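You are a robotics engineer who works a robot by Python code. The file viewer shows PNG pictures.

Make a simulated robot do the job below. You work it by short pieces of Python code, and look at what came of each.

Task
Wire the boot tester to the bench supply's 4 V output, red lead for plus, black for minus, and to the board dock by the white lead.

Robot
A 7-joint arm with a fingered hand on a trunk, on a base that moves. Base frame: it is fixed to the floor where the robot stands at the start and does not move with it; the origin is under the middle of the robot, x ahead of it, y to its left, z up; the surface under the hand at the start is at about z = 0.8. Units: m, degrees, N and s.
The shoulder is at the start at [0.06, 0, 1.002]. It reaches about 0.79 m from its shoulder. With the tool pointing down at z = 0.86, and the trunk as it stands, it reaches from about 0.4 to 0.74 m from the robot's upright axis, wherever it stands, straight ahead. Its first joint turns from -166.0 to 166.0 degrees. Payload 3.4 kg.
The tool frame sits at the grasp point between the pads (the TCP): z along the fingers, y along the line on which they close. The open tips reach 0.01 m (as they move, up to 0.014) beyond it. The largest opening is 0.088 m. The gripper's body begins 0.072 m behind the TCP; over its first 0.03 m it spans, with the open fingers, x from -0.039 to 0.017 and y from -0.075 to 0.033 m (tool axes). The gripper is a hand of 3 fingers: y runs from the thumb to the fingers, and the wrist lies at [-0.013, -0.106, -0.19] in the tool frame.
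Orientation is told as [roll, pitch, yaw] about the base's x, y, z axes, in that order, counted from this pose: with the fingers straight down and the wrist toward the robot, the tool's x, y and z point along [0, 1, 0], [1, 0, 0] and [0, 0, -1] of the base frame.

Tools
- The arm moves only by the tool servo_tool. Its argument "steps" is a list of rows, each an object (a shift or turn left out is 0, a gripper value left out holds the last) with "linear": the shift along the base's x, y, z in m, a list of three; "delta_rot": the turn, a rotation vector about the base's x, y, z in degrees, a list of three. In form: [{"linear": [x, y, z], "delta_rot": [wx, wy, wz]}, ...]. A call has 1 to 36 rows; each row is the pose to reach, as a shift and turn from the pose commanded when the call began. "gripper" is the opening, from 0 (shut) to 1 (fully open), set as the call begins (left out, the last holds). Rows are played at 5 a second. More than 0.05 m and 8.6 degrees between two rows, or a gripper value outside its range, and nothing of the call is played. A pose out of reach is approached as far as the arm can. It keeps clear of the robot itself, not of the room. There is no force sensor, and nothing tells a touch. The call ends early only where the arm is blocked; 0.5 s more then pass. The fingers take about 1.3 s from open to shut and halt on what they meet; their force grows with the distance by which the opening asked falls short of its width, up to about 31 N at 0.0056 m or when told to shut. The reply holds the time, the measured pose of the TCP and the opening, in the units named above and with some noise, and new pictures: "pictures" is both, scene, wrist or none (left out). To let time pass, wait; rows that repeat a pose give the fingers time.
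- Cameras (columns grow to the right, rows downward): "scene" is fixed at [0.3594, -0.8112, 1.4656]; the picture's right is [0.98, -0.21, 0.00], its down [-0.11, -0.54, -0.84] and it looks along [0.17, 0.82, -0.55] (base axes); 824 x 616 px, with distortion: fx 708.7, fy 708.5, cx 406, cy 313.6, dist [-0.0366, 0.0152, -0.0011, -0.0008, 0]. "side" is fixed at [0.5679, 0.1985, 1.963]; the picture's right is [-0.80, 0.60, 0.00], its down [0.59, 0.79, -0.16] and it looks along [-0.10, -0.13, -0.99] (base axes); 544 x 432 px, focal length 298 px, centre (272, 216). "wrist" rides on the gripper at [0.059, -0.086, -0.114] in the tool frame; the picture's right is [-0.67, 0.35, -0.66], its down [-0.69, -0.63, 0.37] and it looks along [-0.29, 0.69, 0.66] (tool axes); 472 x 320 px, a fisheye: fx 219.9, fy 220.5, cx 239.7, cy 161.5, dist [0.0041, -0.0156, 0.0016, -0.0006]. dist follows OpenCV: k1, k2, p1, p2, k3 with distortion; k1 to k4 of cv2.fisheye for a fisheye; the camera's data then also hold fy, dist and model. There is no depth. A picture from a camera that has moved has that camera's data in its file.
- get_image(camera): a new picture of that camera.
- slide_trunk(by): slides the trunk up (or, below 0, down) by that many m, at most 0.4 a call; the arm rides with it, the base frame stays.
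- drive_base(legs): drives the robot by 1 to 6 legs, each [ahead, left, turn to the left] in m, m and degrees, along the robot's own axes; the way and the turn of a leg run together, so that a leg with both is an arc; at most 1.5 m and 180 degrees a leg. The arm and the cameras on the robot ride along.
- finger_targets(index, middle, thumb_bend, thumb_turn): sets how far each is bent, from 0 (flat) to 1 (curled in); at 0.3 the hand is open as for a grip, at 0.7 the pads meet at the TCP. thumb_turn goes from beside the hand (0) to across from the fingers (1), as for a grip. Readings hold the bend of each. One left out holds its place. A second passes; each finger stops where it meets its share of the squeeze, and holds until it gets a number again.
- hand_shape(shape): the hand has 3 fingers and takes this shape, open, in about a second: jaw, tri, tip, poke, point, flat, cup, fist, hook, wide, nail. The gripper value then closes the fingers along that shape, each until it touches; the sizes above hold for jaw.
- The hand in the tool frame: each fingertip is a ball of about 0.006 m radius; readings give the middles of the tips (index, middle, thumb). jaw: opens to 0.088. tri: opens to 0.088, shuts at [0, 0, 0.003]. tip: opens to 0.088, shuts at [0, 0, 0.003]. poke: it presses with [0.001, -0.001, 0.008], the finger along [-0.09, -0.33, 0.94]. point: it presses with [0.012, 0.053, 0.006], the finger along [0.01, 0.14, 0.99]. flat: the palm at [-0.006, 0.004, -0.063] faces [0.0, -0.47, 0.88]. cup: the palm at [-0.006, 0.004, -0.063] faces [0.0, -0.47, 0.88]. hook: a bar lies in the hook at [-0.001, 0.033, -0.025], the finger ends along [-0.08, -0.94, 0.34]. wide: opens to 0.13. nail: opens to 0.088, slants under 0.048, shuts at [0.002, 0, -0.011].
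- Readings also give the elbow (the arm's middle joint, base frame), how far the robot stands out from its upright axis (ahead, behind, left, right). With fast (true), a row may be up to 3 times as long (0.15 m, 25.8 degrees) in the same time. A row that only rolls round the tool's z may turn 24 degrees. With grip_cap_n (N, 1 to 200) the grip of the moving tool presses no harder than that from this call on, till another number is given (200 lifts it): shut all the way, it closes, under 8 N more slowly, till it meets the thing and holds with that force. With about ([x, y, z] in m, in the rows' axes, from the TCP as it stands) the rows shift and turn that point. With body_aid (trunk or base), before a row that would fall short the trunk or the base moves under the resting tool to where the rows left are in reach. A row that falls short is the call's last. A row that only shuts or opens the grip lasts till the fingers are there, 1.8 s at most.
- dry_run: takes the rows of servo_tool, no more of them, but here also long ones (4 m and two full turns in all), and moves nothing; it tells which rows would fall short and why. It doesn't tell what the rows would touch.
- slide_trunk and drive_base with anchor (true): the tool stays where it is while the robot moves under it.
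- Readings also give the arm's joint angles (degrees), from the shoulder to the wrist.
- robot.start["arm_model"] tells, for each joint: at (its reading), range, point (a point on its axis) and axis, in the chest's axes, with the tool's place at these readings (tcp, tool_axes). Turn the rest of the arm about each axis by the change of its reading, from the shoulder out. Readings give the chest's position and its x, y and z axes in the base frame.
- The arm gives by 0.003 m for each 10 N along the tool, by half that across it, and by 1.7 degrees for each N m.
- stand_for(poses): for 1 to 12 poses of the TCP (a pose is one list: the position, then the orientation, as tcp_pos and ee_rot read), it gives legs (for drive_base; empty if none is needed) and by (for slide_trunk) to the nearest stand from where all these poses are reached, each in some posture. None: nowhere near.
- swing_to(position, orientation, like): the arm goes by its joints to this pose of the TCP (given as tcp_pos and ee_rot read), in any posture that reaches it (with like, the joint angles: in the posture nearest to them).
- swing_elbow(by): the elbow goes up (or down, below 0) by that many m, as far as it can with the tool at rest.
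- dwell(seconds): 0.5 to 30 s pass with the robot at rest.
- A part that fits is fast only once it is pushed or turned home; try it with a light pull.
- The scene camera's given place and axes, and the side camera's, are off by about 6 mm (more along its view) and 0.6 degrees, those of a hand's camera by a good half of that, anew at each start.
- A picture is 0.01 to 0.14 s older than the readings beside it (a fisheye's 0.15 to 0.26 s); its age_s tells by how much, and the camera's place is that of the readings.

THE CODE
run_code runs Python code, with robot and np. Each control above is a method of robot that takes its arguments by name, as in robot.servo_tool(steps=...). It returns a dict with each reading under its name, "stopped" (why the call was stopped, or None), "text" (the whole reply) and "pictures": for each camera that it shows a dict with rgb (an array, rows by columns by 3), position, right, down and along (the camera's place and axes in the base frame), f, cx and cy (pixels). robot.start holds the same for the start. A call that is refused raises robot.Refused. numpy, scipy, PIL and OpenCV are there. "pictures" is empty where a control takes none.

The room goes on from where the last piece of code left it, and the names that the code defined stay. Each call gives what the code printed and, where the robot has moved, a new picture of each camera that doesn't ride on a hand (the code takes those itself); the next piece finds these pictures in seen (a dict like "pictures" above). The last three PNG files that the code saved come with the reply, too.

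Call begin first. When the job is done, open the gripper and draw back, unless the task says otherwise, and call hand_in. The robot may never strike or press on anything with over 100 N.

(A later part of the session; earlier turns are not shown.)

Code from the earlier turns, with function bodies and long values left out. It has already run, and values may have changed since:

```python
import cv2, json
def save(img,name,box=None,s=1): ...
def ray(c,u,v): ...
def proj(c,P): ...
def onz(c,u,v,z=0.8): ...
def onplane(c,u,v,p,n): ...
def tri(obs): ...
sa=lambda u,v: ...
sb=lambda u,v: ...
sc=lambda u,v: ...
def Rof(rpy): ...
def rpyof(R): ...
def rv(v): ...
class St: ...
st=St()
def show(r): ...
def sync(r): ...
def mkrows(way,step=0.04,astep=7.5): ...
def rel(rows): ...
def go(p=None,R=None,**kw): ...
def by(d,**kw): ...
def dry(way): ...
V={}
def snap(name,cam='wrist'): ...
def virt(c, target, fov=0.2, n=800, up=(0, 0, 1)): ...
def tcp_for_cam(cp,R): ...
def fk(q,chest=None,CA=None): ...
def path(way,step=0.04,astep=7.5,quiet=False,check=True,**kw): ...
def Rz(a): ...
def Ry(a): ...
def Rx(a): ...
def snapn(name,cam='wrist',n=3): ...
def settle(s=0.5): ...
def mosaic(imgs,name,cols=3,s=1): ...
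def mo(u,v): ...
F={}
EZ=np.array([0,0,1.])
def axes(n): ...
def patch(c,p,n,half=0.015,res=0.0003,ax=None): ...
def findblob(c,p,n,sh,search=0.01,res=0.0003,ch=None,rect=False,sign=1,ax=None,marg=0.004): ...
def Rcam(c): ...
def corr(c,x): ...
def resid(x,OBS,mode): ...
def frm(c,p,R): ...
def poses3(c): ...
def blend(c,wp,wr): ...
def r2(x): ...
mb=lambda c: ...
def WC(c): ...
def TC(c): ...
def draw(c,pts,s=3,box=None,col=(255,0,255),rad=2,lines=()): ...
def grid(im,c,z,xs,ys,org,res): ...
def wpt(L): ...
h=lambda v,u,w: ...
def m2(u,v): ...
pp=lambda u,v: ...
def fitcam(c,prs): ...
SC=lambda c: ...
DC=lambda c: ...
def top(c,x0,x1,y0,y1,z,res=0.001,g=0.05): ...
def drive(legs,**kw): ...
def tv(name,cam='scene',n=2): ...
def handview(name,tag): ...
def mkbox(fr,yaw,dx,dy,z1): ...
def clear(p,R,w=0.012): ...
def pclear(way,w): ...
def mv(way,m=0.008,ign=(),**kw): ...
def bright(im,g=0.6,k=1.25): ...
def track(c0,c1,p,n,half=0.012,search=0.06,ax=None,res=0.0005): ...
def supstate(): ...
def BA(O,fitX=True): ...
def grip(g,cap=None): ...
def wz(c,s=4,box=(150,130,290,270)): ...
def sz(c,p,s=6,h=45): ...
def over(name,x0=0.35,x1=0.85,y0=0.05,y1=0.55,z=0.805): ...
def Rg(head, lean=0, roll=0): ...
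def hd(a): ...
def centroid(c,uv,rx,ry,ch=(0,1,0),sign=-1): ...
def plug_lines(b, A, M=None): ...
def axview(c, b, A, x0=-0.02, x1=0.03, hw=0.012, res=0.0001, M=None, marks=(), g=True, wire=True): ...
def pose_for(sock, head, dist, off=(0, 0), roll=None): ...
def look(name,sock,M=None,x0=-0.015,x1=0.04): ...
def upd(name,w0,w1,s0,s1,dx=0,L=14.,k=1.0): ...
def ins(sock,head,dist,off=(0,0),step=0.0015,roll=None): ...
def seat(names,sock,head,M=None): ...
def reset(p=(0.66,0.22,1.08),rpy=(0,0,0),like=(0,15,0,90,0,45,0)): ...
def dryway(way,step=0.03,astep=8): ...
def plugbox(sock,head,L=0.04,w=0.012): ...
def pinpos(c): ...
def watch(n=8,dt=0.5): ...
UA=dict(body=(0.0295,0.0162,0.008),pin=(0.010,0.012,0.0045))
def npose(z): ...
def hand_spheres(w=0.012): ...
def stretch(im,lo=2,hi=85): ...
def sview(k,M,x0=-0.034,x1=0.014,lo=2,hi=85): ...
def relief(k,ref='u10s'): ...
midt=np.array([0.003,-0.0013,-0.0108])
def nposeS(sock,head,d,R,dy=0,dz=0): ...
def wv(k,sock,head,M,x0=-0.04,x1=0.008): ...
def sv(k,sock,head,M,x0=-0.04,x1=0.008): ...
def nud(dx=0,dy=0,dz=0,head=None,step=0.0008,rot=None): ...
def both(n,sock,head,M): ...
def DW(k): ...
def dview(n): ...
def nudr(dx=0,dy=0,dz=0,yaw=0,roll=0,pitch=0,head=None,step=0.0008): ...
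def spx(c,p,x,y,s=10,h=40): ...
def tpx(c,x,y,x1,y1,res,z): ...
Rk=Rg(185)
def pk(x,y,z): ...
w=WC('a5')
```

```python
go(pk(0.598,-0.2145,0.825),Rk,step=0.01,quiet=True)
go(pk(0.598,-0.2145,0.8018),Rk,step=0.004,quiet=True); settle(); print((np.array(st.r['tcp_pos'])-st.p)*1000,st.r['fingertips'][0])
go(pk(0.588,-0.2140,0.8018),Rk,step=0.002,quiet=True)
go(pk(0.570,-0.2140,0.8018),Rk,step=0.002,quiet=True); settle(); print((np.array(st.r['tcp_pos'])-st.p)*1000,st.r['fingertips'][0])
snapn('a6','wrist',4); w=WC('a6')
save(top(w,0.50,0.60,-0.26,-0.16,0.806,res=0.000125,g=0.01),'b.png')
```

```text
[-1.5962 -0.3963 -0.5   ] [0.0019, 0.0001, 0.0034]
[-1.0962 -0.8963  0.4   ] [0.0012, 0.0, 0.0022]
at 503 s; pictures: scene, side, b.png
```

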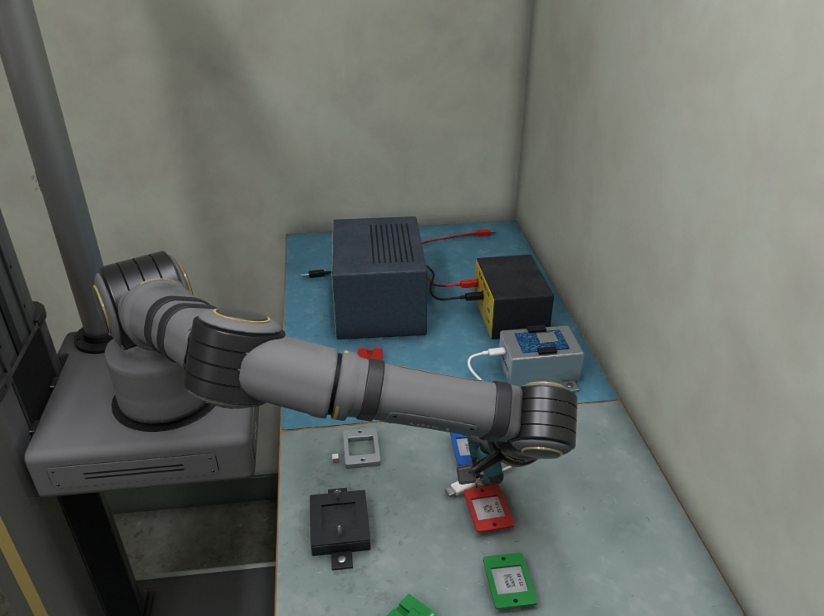

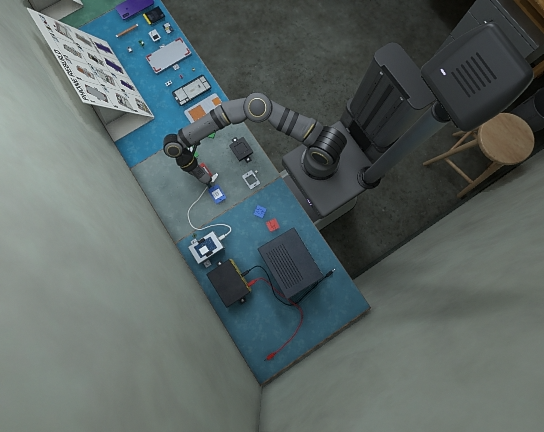

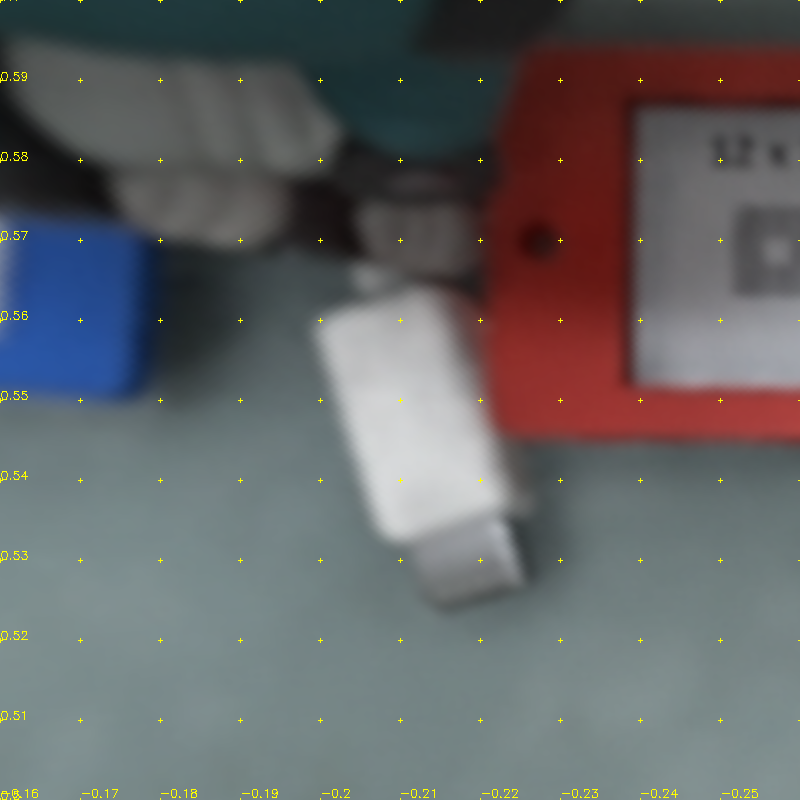

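```python
go(pk(0.553,-0.2140,0.8018),Rk,step=0.002,quiet=True); settle()
snapn('a7','wrist',3); i1=top(WC('a7'),0.49,0.58,-0.25,-0.17,0.806,res=0.000125,g=0.01)
go(pk(0.540,-0.2140,0.8018),Rk,step=0.002,quiet=True); settle()
snapn('a8','wrist',3); i2=top(WC('a8'),0.49,0.58,-0.25,-0.17,0.806,res=0.000125,g=0.01)
save(np.hstack([i1,i2]),'b.png')
```

```text
at 508 s; pictures: scene, side, b.png
```

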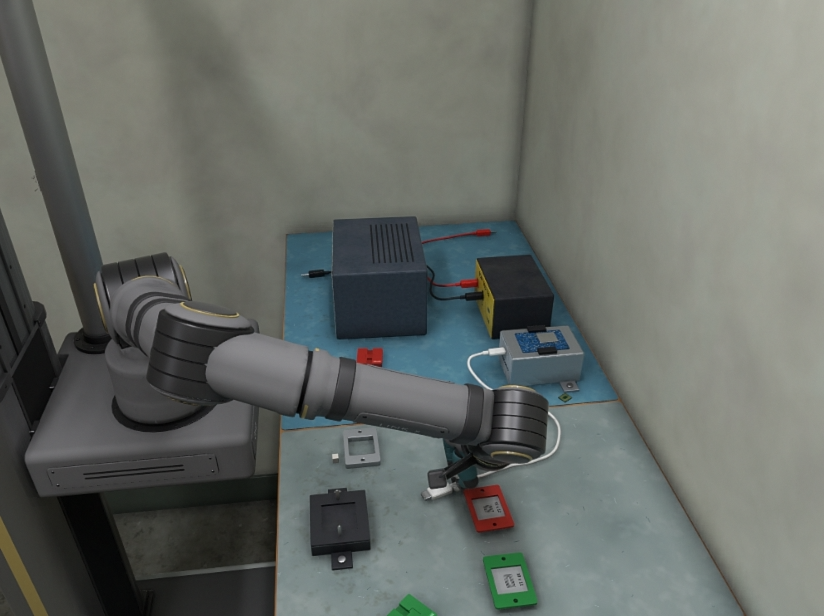

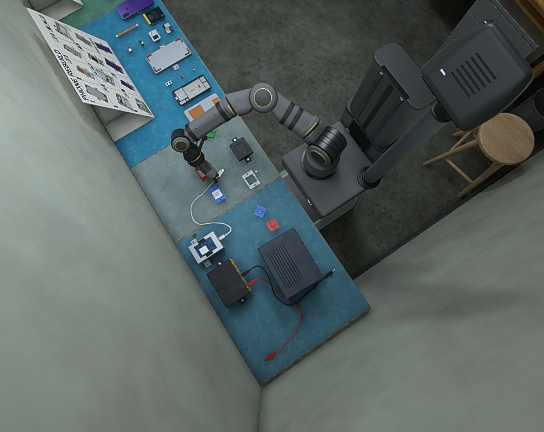

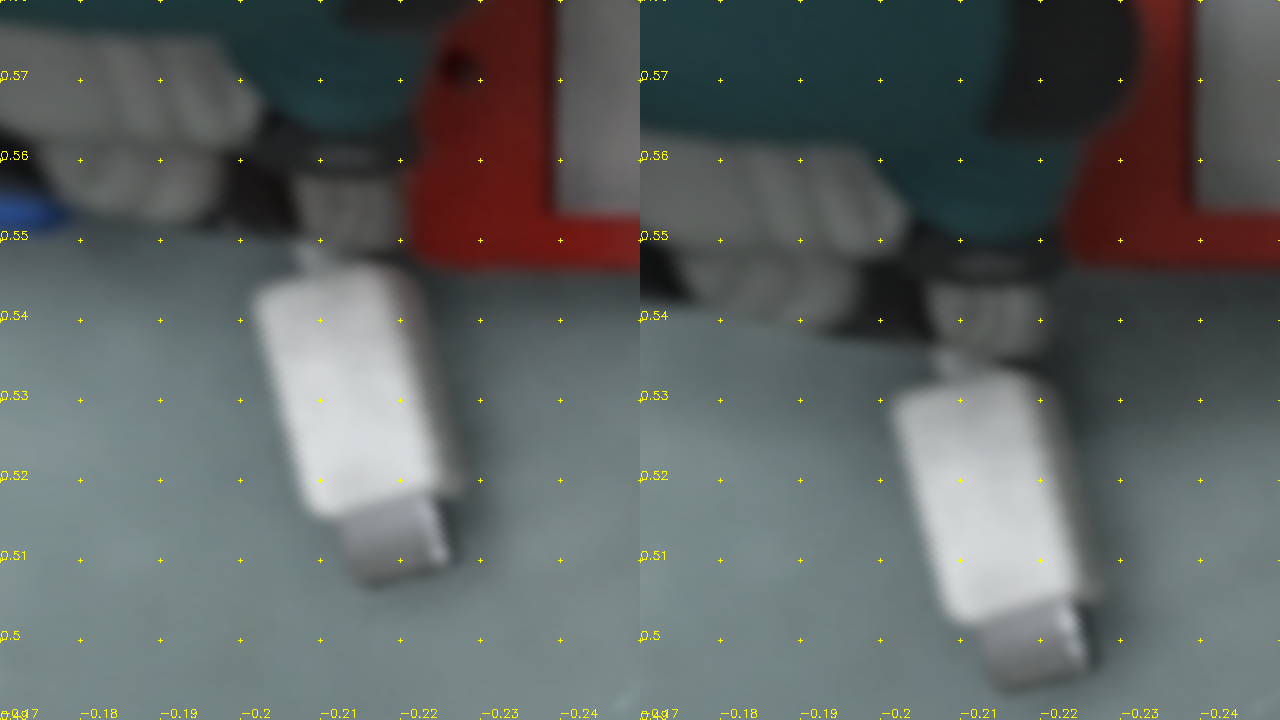

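```python
go(st.p+np.array([0.002,-0.001,0.0]),Rk,step=0.002,quiet=True)
go(st.p+np.array([0,0,0.03]),Rk,step=0.006,quiet=True); settle()
snapn('a9','wrist',5); snapn('a9s','scene',8)
s=F['tusb']['p']; HT=-4.2; L=[]
for k,c in V.items():
    if 'tp' not in c or c['rgb'].shape[1]!=472: continue
    w=WC(k); d=np.array(w['position'])-s; dl=Rz(HT).T@d; uv=proj(w,s)[0]
    if dl[0]<-0.03 and 5<uv[0]<467 and 5<uv[1]<315 and (s-np.array(w['position']))@np.array(w['along'])>0: L.append((np.linalg.norm(d)**2/-dl[0],k,dl.round(3)))
L.sort(key=lambda t:t[0]); print(L[:9])
ims=[]
for l in L[:9]:
    im=np.ascontiguousarray(bright(patch(WC(l[1]),s,None,(0.02,0.014),0.0001,ax=(-Rz(HT)[:,1],-EZ))))
    cv2.putText(im,l[1],(3,15),0,0.5,(255,0,255),1); cv2.drawMarker(im,(200,140),(0,255,255),0,6); ims.append(im)
mosaic(ims,'a.png',3)
save(np.hstack([top(WC('a9'),0.48,0.56,-0.25,-0.17,0.806,res=0.000125,g=0.01),sz(SC('a9s'),[0.51,-0.215,0.804],16,20)]),'b.png')
```

```text
[(np.float64(0.26147297644575457), 't10', array([-0.133, -0.071,  0.11 ])), (np.float64(0.31266761266138443), 't7', array([-0.106,  0.003,  0.148])), (np.float64(0.32807693845983715), 't3', array([-0.152, -0.046,  0.157])), (np.float64(0.36894980082553874), 't11', array([-0.182, -0.155,  0.1  ])), (np.float64(0.39291600140030314), 'k11', array([-0.174, -0.125,  0.15 ])), (np.float64(0.4075355181333372), 'k2', array([-0.27 , -0.077,  0.177])), (np.float64(0.4413064934871331), 'v3', array([-0.352, -0.008,  0.177])), (np.float64(0.441319569112258), 'k0', array([-0.352, -0.008,  0.177])), (np.float64(0.4417950050386031), 'k3', array([-0.209, -0.155,  0.157]))]
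Traceback (most recent call last):
  File "code117", line 15, in <module>
    save(np.hstack([top(WC('a9'),0.48,0.56,-0.25,-0.17,0.806,res=0.000125,g=0.01),sz(SC('a9s'),[0.51,-0.215,0.804],16,20)]),'b.png')
         ~~~~~~~~~^^^^^^^^^^^^^^^^^^^^^^^^^^^^^^^^^^^^^^^^^^^^^^^^^^^^^^^^^^^^^^^^^^^^^^^^^^^^^^^^^^^^^^^^^^^^^^^^^^^^^^^^^
ValueError: all the input array dimensions except for the concatenation axis must match exactly, but along dimension 0, the array at index 0 has size 641 and the array at index 1 has size 640
at 511 s; pictures: scene, side, a.png
```

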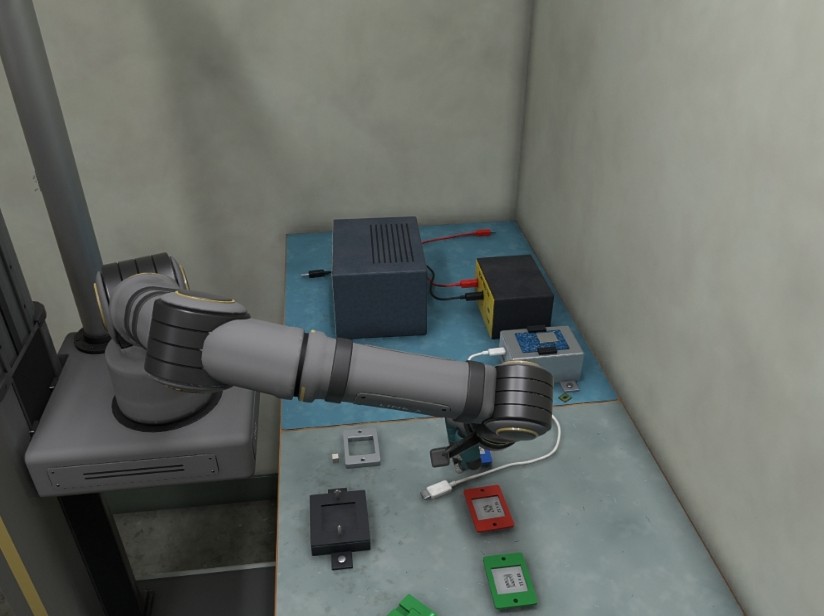

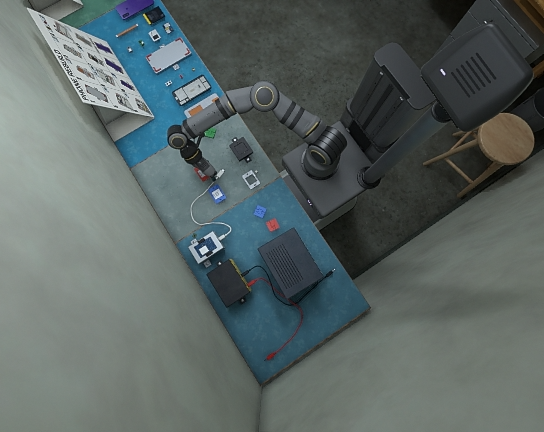

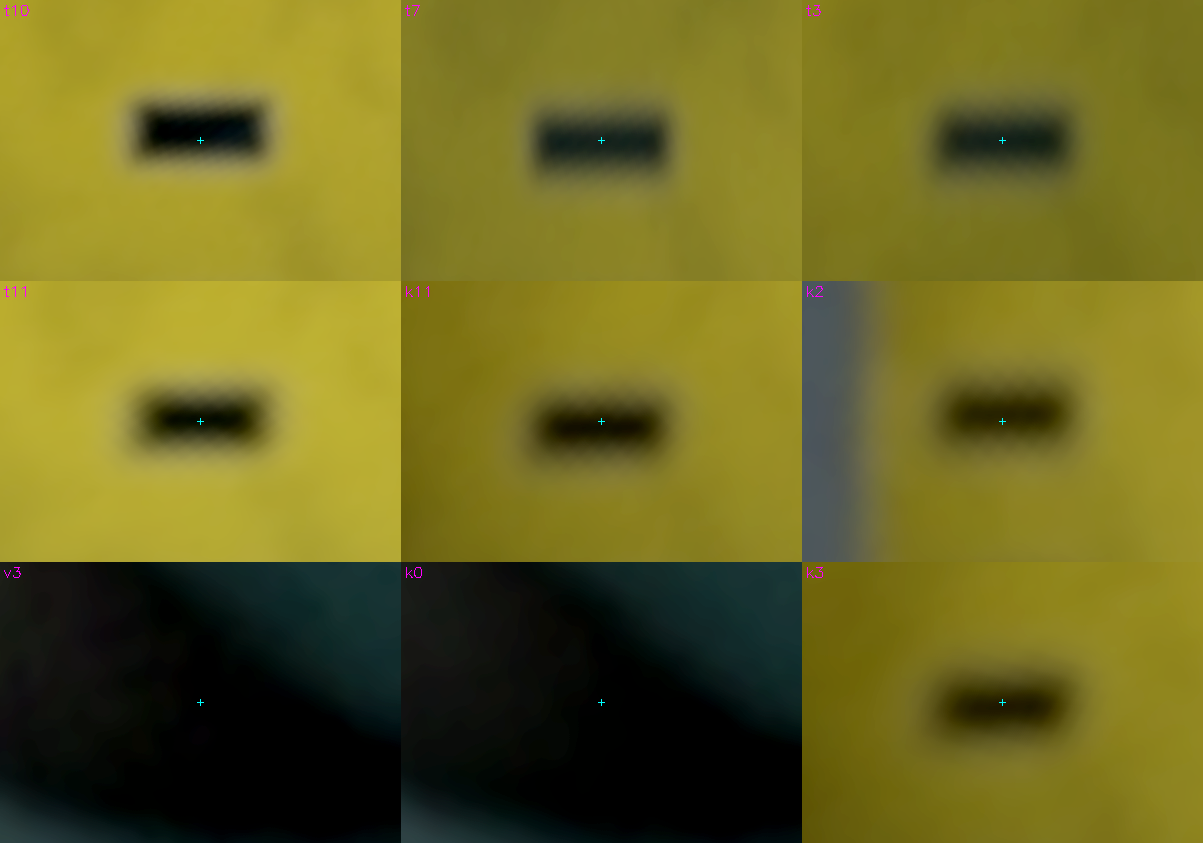

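```python
st.r=robot.hand_shape(shape='nail'); grip(0.31)
print(midt)
snapn('a10','wrist',5); snapn('a10s','scene',8)
hA=193.; bA=np.array([0.5035,-0.2178,0.804])
def fitv(b,h,ks,M=UA): return [axview(WC(k) if V[k]['rgb'].shape[1]==472 else SC(k),b,Rz(h),-0.042,0.016,0.014,M=M,g=False)[0] for k in ks]
mosaic(fitv(bA,hA,['a9','a10','a8','a10s']),'a.png',2,1.2)
```

```text
w 0.0277 [[0.0008, 0.0206, -0.0102], [-0.0082, -0.0036, -0.0394], [0.0011, -0.0201, -0.0117]] [0.68, 0.93, 0.5, 1.0] dp [-2.  -0.8  1.2]
[ 0.003  -0.0013 -0.0108]
at 514 s; pictures: scene, side, a.png
```

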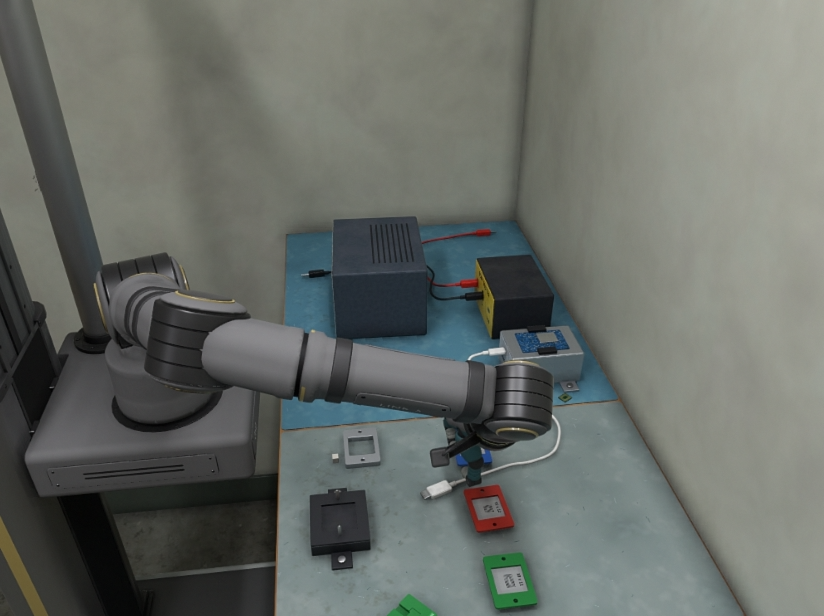

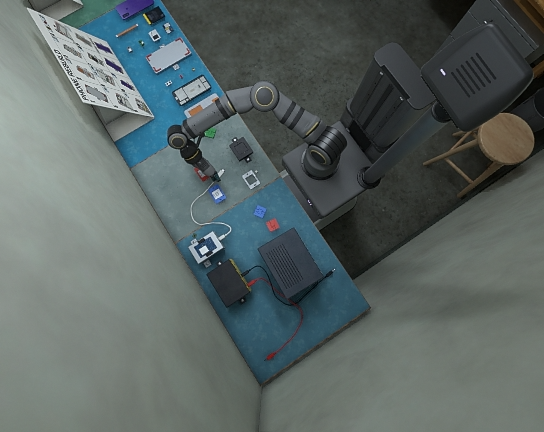

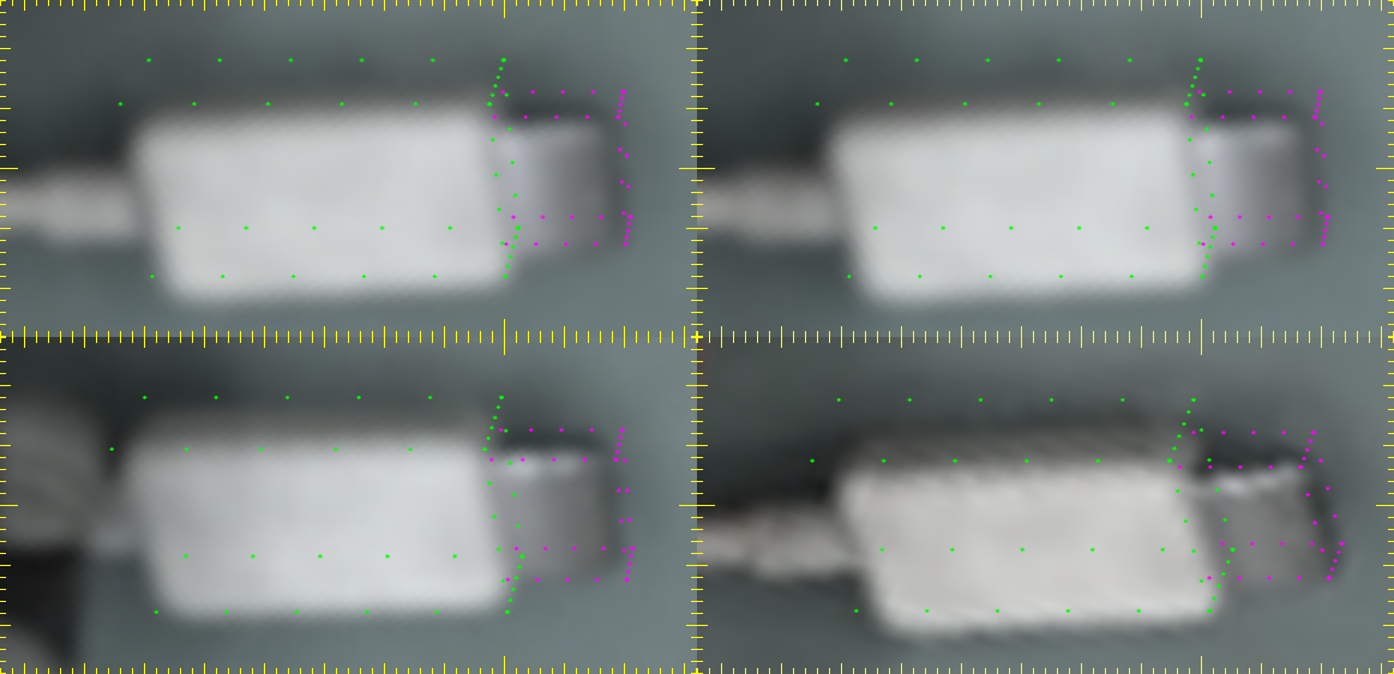

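```python
bA=bA+Rz(193)@np.array([-0.0002,-0.0014,0]); hA=195.4
midt=np.array([0.0016,-0.0002,-0.0116]); Ra=Rg(hA,5)
gc=bA-hd(hA)*0.0165
def npos(z): return np.array([gc[0],gc[1],z])-Ra@midt
mv([(npos(0.84),Ra)],step=0.01); go(npos(0.818),Ra,step=0.005); settle()
snapn('a11','wrist',4); snapn('a11s','scene',6); print((np.array(st.r['tcp_pos'])-st.p)*1000)
w=WC('a11'); tips=[w['bp']+w['bR']@np.array(t) for t in st.r['fingertips']]
print([ (Rz(hA).T@(t-gc)*1000).round(1) for t in tips])
mosaic(fitv(bA,hA,['a9','a10s','a11','a11s']),'a.png',2,1.2)
```

```text
t 515.6 p [0.5182, -0.213, 0.8294] rot [5.0, 0.1, 105.1] w 0.0277 q [-109.9, -69.1, -113.4, 73.9, -30.8, 94.9, -114.4] stop None
t 517.0 p [0.5182, -0.2121, 0.8053] rot [5.1, 0.1, 105.2] w 0.0277 q [-110.4, -71.4, -114.8, 73.8, -32.4, 93.0, -115.1] stop None
[-1.6964 -0.4384 -1.1047]
[array([ -0. , -20.8,  12.3]), array([-11.5,   3.4,  40.7]), array([ 0.3, 19.9, 13.9])]
at 518 s; pictures: scene, side, a.png
```

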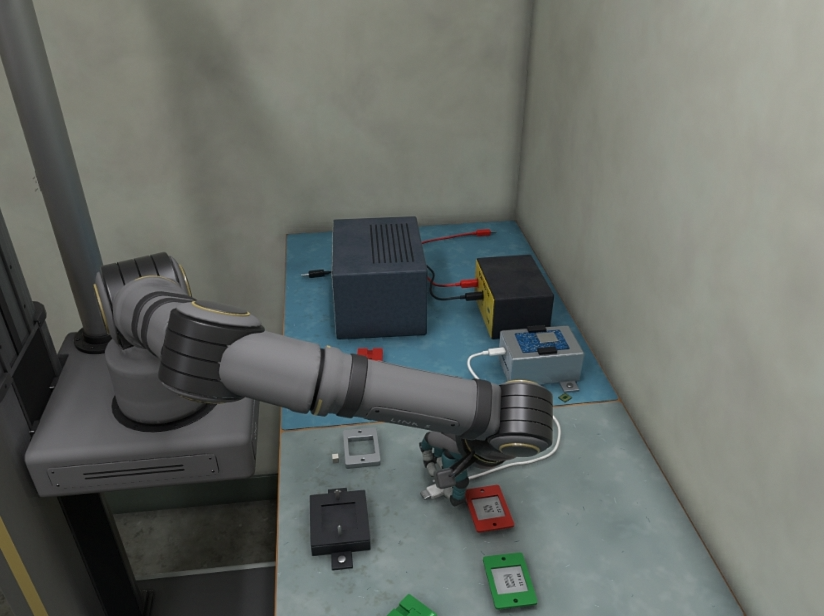

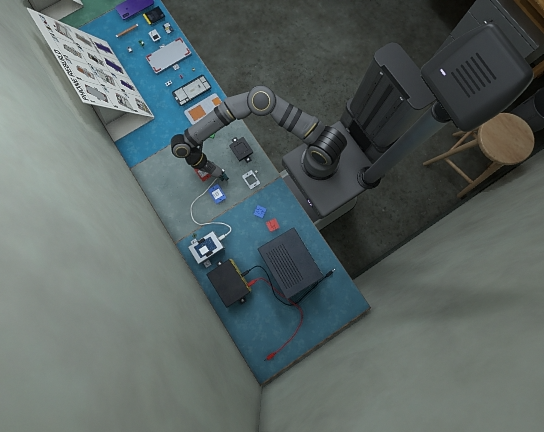

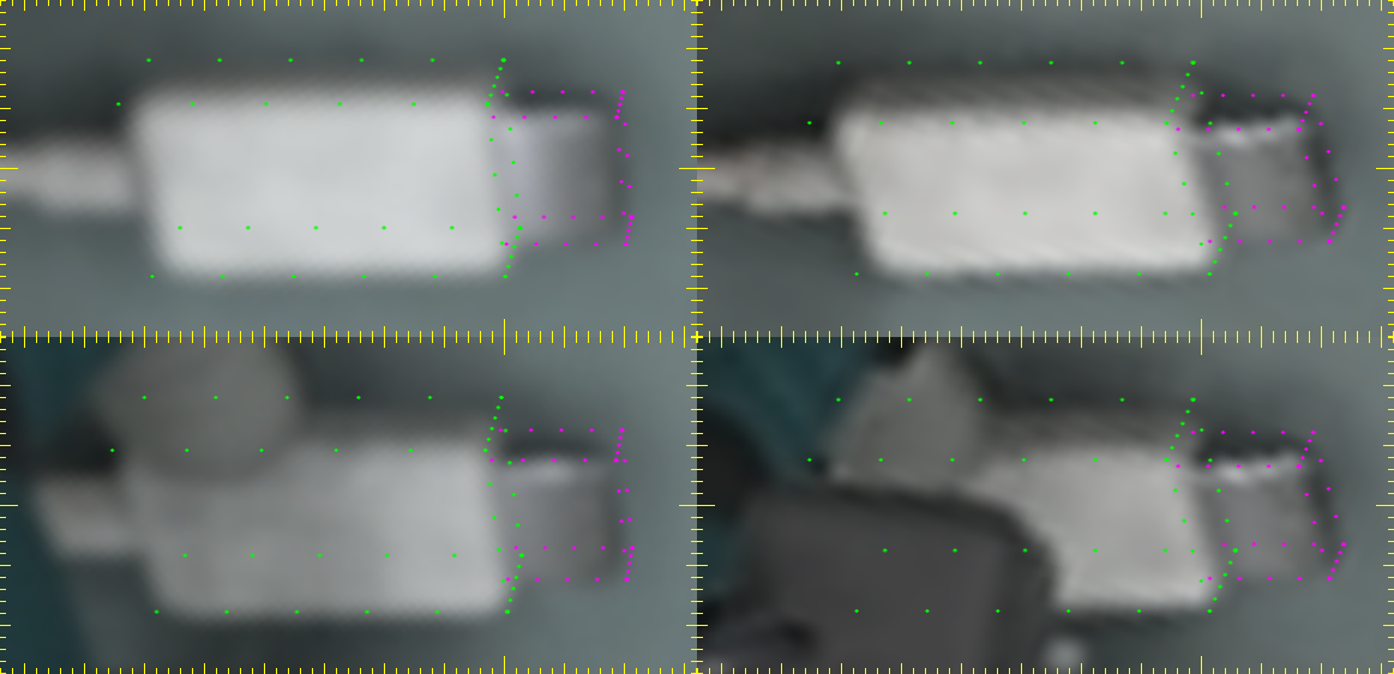

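```python
UA['body']=(0.028,0.016,0.008)
go(npos(0.8048),Ra,step=0.003,quiet=True); settle(); print((np.array(st.r['tcp_pos'])-st.p)*1000,st.r['fingertips'])
grip(0,5)
snapn('a12','wrist',3)
go(npos(0.8128),Ra,step=0.003,quiet=True); settle(); print(st.r['fingertips'],st.r['gripper_width'])
snapn('a13','wrist',4); snapn('a13s','scene',6)
mosaic(fitv(bA,hA,['a12'])+fitv(bA+EZ*0.007,hA,['a13','a13s']),'a.png',2,1.2)
```

```text
[-0.7964 -1.3384  2.1953] [[0.0008, 0.0206, -0.0102], [-0.0082, -0.0036, -0.0394], [0.0011, -0.0201, -0.0117]]
w 0.0144 [[0.0026, 0.0106, -0.0105], [-0.0065, -0.0034, -0.0416], [0.0024, -0.0149, -0.0117]] [0.73, 0.95, 0.5, 1.0] dp [-1.  -1.4  1.8]
[[0.0033, 0.0113, -0.0102], [-0.0073, -0.0023, -0.048], [0.0028, -0.0142, -0.0116]] 0.0128
at 522 s; pictures: scene, side, a.png
```

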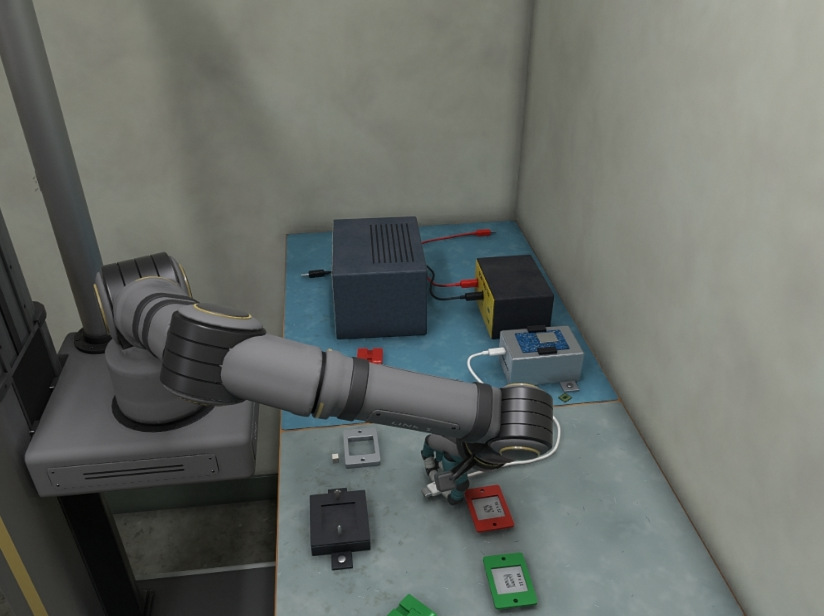

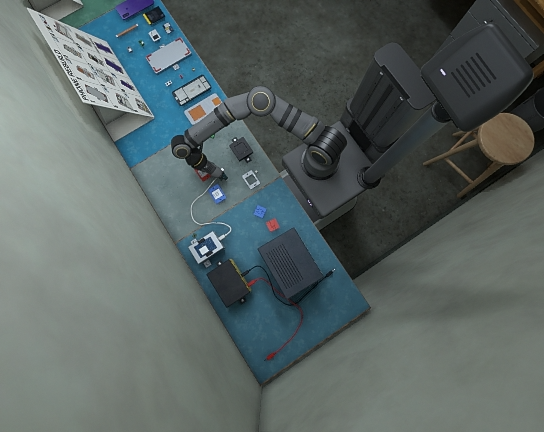

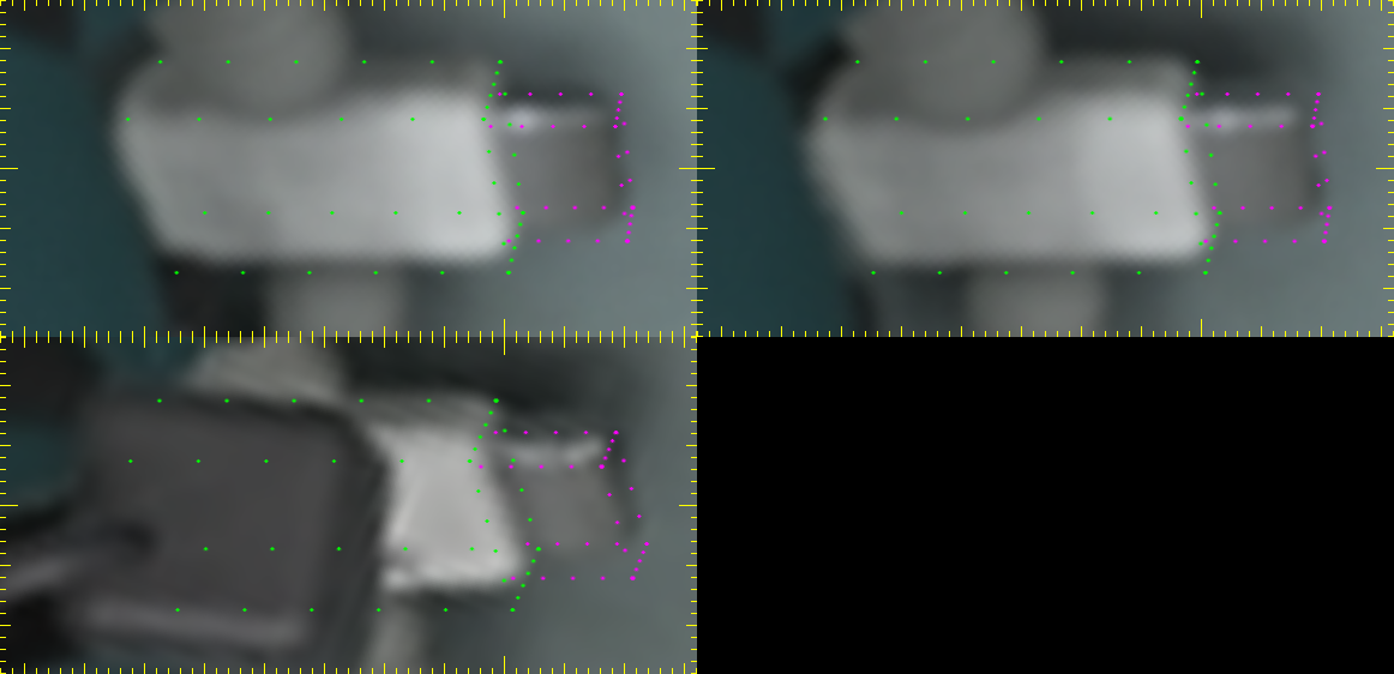

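```python
grip(0,9)
go(npos(0.825)+np.array([0.005,-0.008,0]),Ra,step=0.004,quiet=True); settle(); print(st.r['fingertips'],st.r['gripper_width'])
snapn('a14','wrist',4); snapn('a14s','scene',6); d=tv('d_2','side',4)
save(np.hstack([top(SC('a14s'),0.48,0.78,-0.30,0.05,0.805,res=0.0005,g=0.02),top(d,0.48,0.78,-0.30,0.05,0.805,res=0.0005,g=0.02)]),'a.png')
save(V['a14']['rgb'],'b.png',None,2)
```

```text
w 0.0127 [[0.002, 0.0105, -0.0101], [-0.0072, -0.0014, -0.0486], [0.0028, -0.0142, -0.0116]] [0.73, 1.0, 0.5, 1.0] dp [-0.8 -0.5  0.1]
[[0.002, 0.0105, -0.0101], [-0.0072, -0.0014, -0.0486], [0.0028, -0.0142, -0.0116]] 0.0127
at 526 s; pictures: scene, side, a.png, b.png
```

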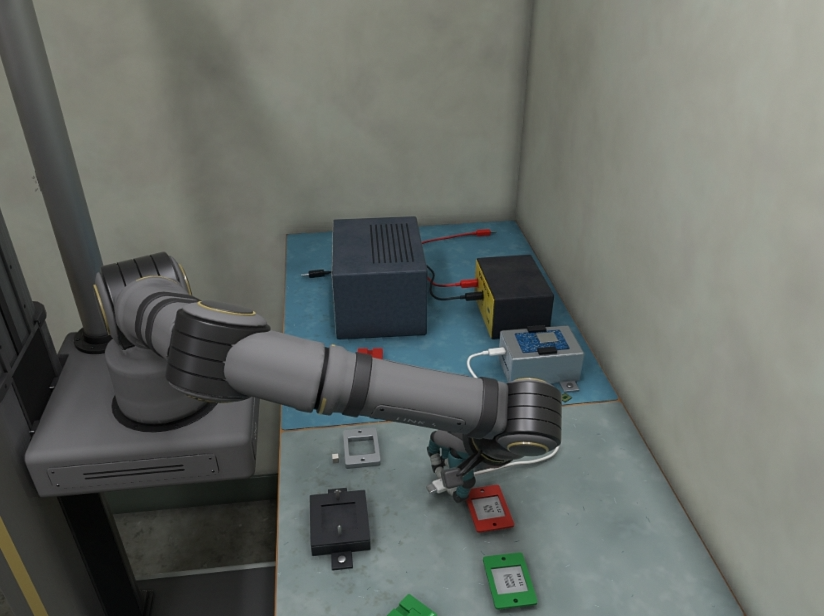

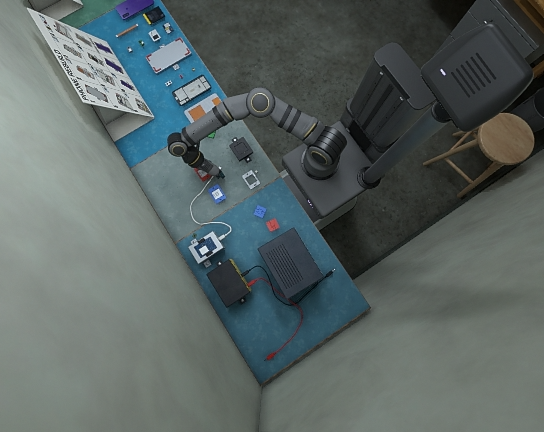

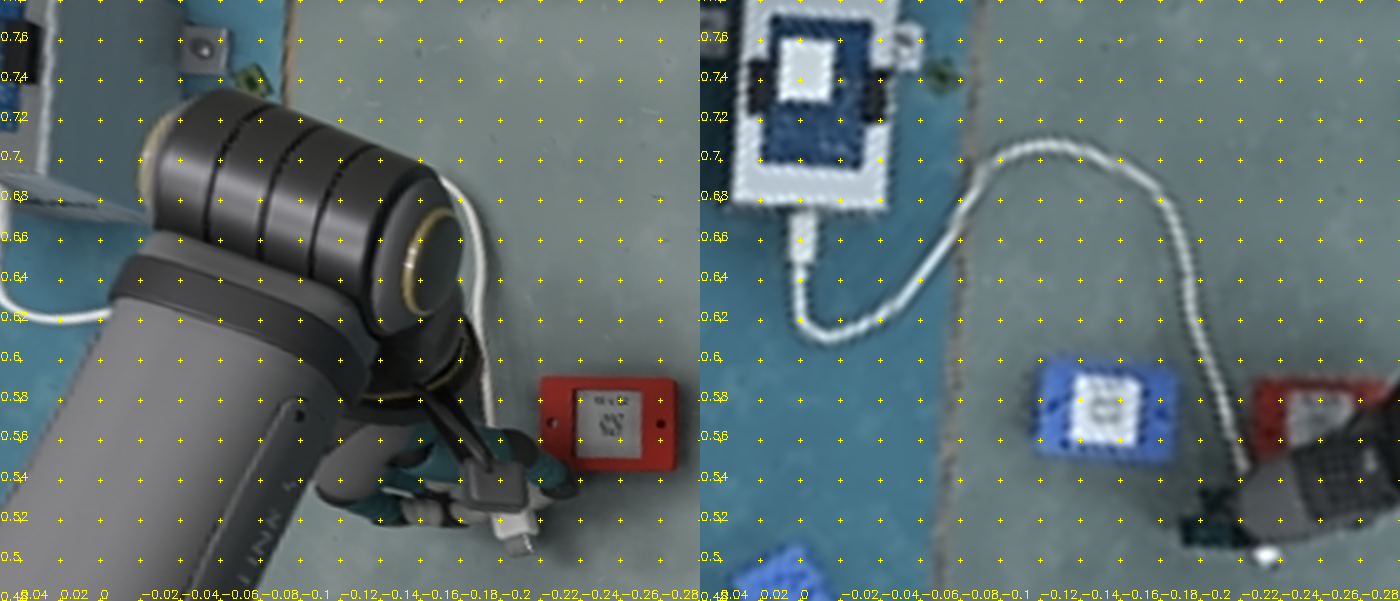

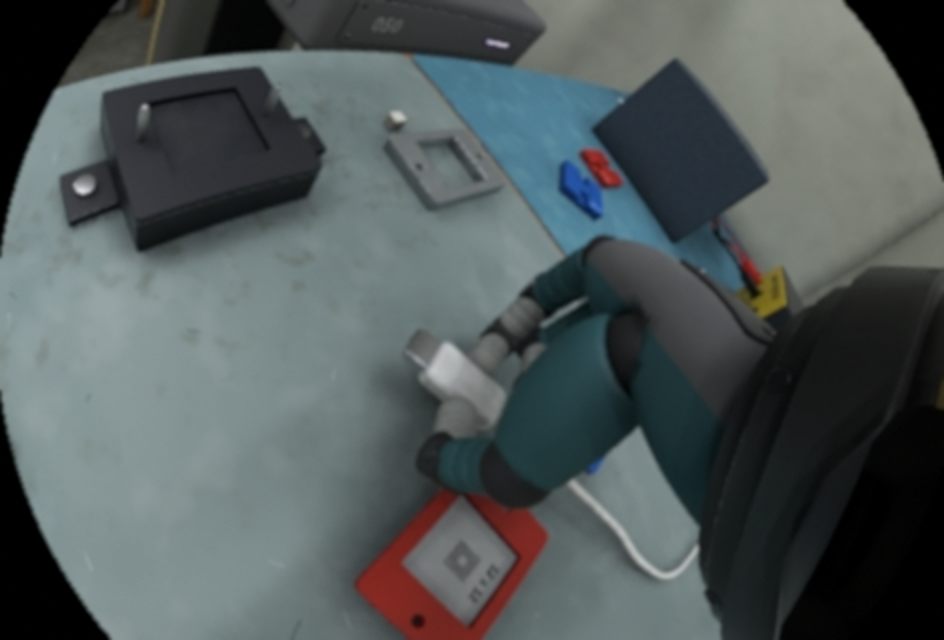

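```python
def nh(x,y,z,h): 
    R=Rg(h,5); return (np.array([x,y,z])-R@midt,R)
mv([nh(0.535,-0.222,0.87,195),nh(0.56,-0.19,0.92,170),nh(0.56,-0.12,0.93,130),nh(0.55,-0.05,0.92,100)],step=0.012,astep=4); settle()
print(st.r['fingertips'],st.r['gripper_width'],st.r['elbow'])
snapn('a15','wrist',3); save(V['a15']['rgb'],'b.png',None,2)
```

```text
t 531.9 p [0.5495, -0.051, 0.9088] rot [4.9, 0.1, 10.0] w 0.0128 q [-69.9, -18.1, -79.7, 130.9, 6.7, 20.8, -32.1] stop None
[[0.0033, 0.0114, -0.0113], [-0.0072, -0.0014, -0.0486], [0.0037, -0.0142, -0.0109]] 0.0128 [0.1786, -0.0857, 1.2504]
at 532 s; pictures: scene, side, b.png
```

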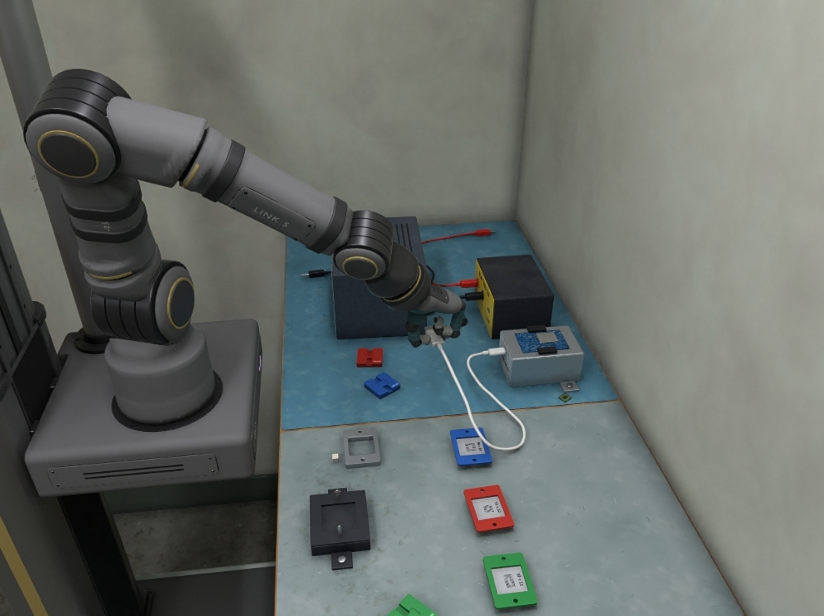

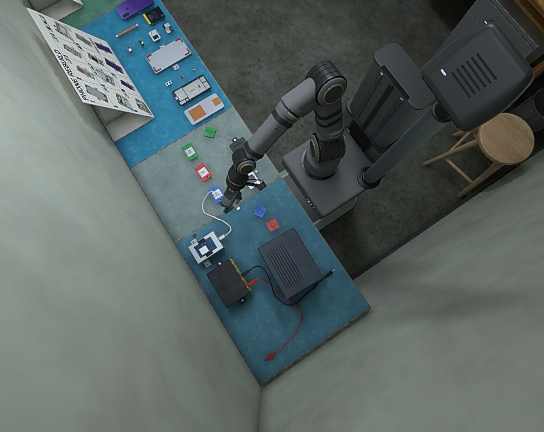

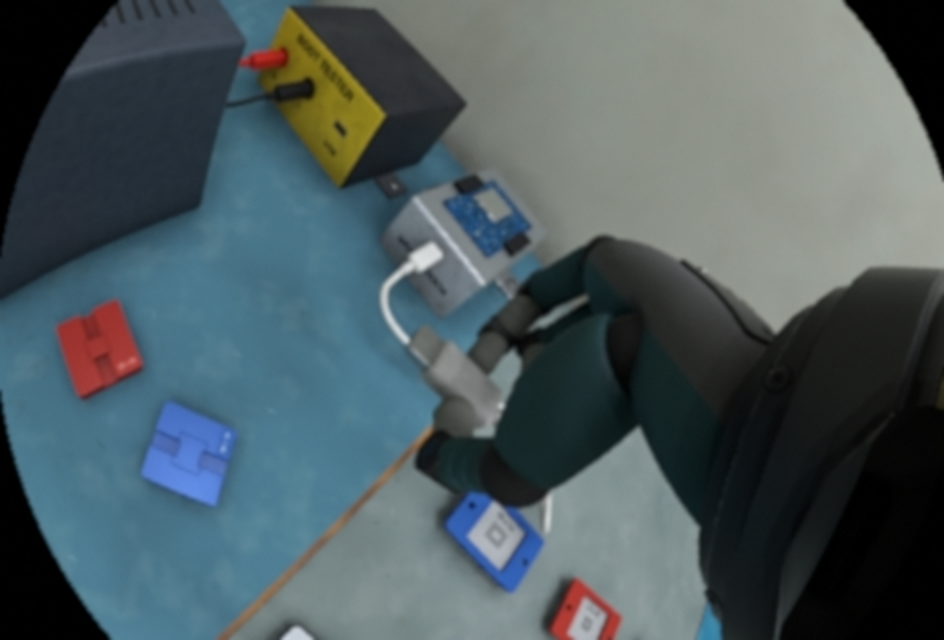

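```python
mv([nh(0.585,-0.03,0.96,100),nh(0.61,0.03,0.97,80),nh(0.62,0.09,0.96,50)],step=0.012,astep=4); settle()
print(st.r['fingertips'],st.r['gripper_width'],st.r['elbow'])
snapn('a16','wrist',3); save(V['a16']['rgb'],'b.png',None,2)
```

```text
t 537.6 p [0.619, 0.0898, 0.9482] rot [5.1, -0.1, -40.0] w 0.012 q [-71.3, 14.4, -50.5, 108.4, -27.6, 42.2, 79.3] stop None
[[0.002, 0.0114, -0.011], [-0.0072, -0.0014, -0.0486], [0.0037, -0.0142, -0.0109]] 0.012 [0.2344, 0.0649, 1.2479]
at 538 s; pictures: scene, side, b.png
```

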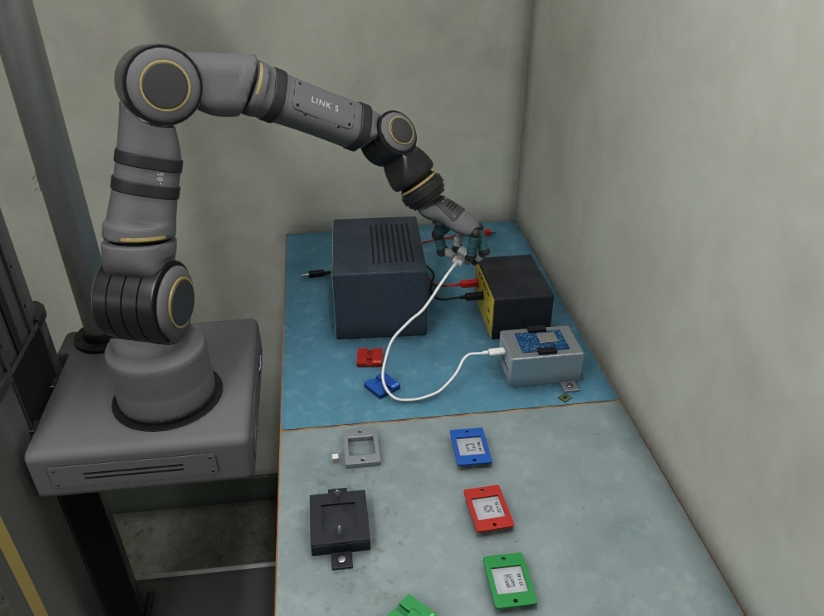

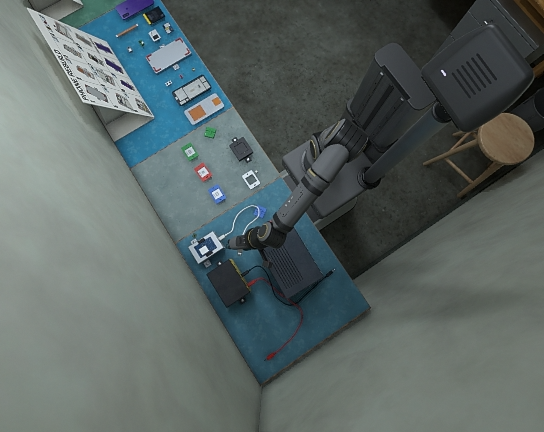

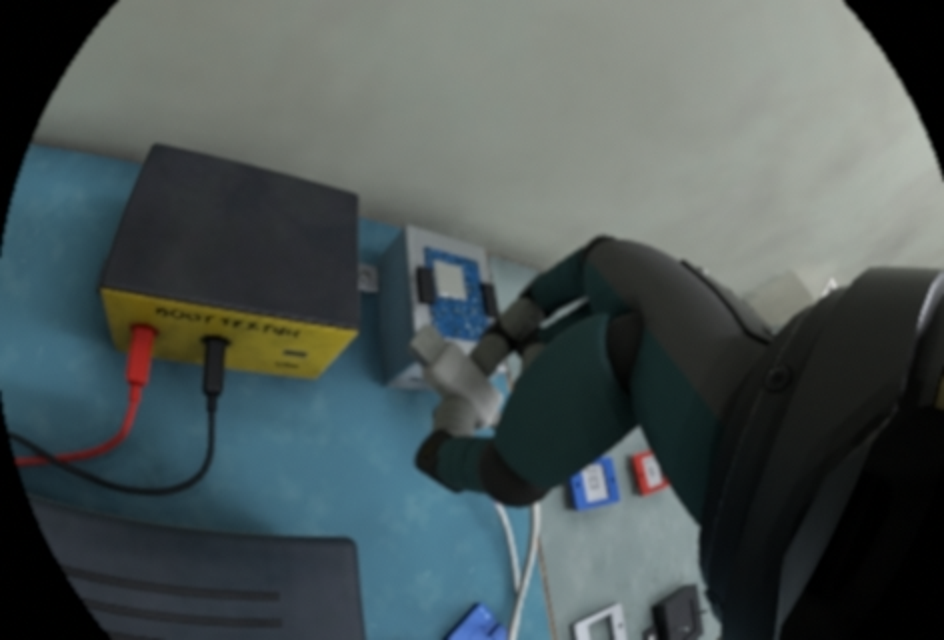

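```python
def tops(z,x0=0.40,x1=0.72,y0=-0.14,y1=0.20,tag='x'):
    c=tv(tag+'s','scene',3); d=tv(tag+'d','side',4)
    return np.hstack([top(c,x0,x1,y0,y1,z,res=0.0005,g=0.02),top(d,x0,x1,y0,y1,z,res=0.0005,g=0.02)])
save(tops(0.81,tag='a16'),'a.png')
```

```text
at 538 s; pictures: a.png
```

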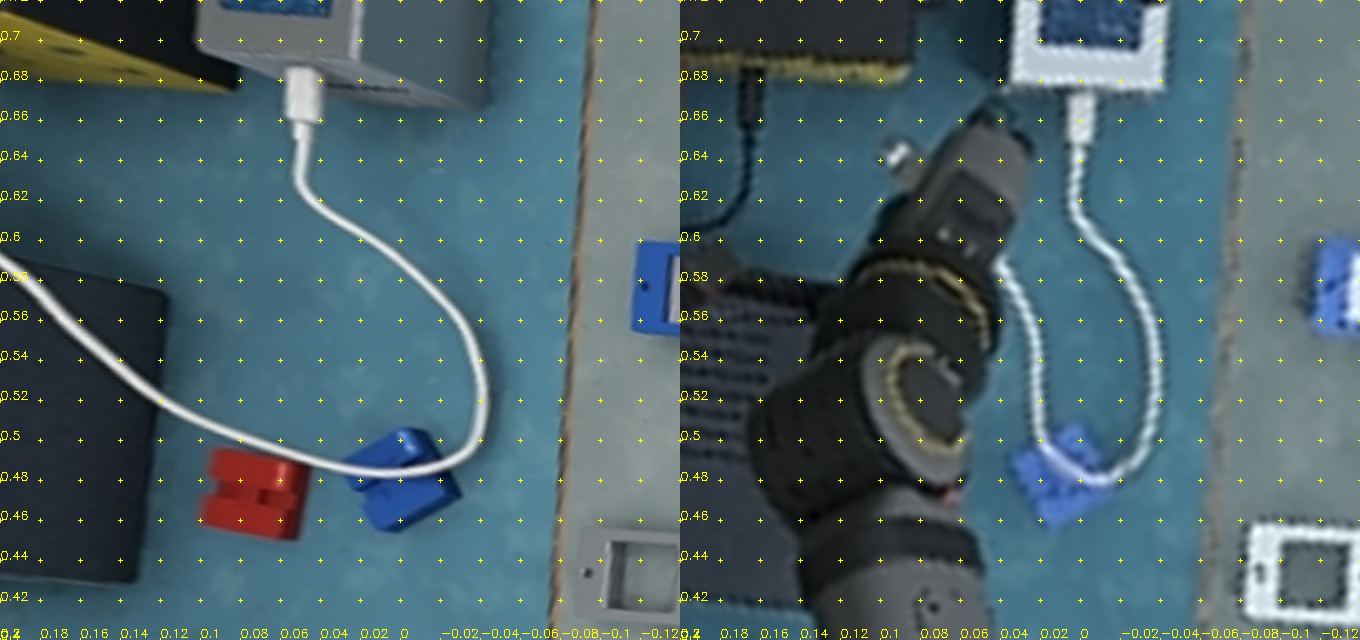

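```python
mv([nh(0.63,0.11,0.955,20),nh(0.635,0.12,0.945,-4.2),nh(0.635,0.12,0.89,-4.2)],step=0.010,astep=4); settle()
print(st.r['fingertips'],st.r['gripper_width'],st.r['elbow'])
save(tops(0.81,tag='a17'),'a.png')
```

```text
t 542.7 p [0.6338, 0.1206, 0.8792] rot [5.1, -0.1, -94.1] w 0.0114 q [-60.0, 49.9, -45.6, 75.3, -2.4, 77.0, 115.9] stop None
[[0.0029, 0.0098, -0.0104], [-0.0072, -0.0014, -0.0486], [0.0037, -0.0142, -0.0109]] 0.0114 [0.3146, 0.1597, 1.1517]
at 543 s; pictures: scene, side, a.png
```

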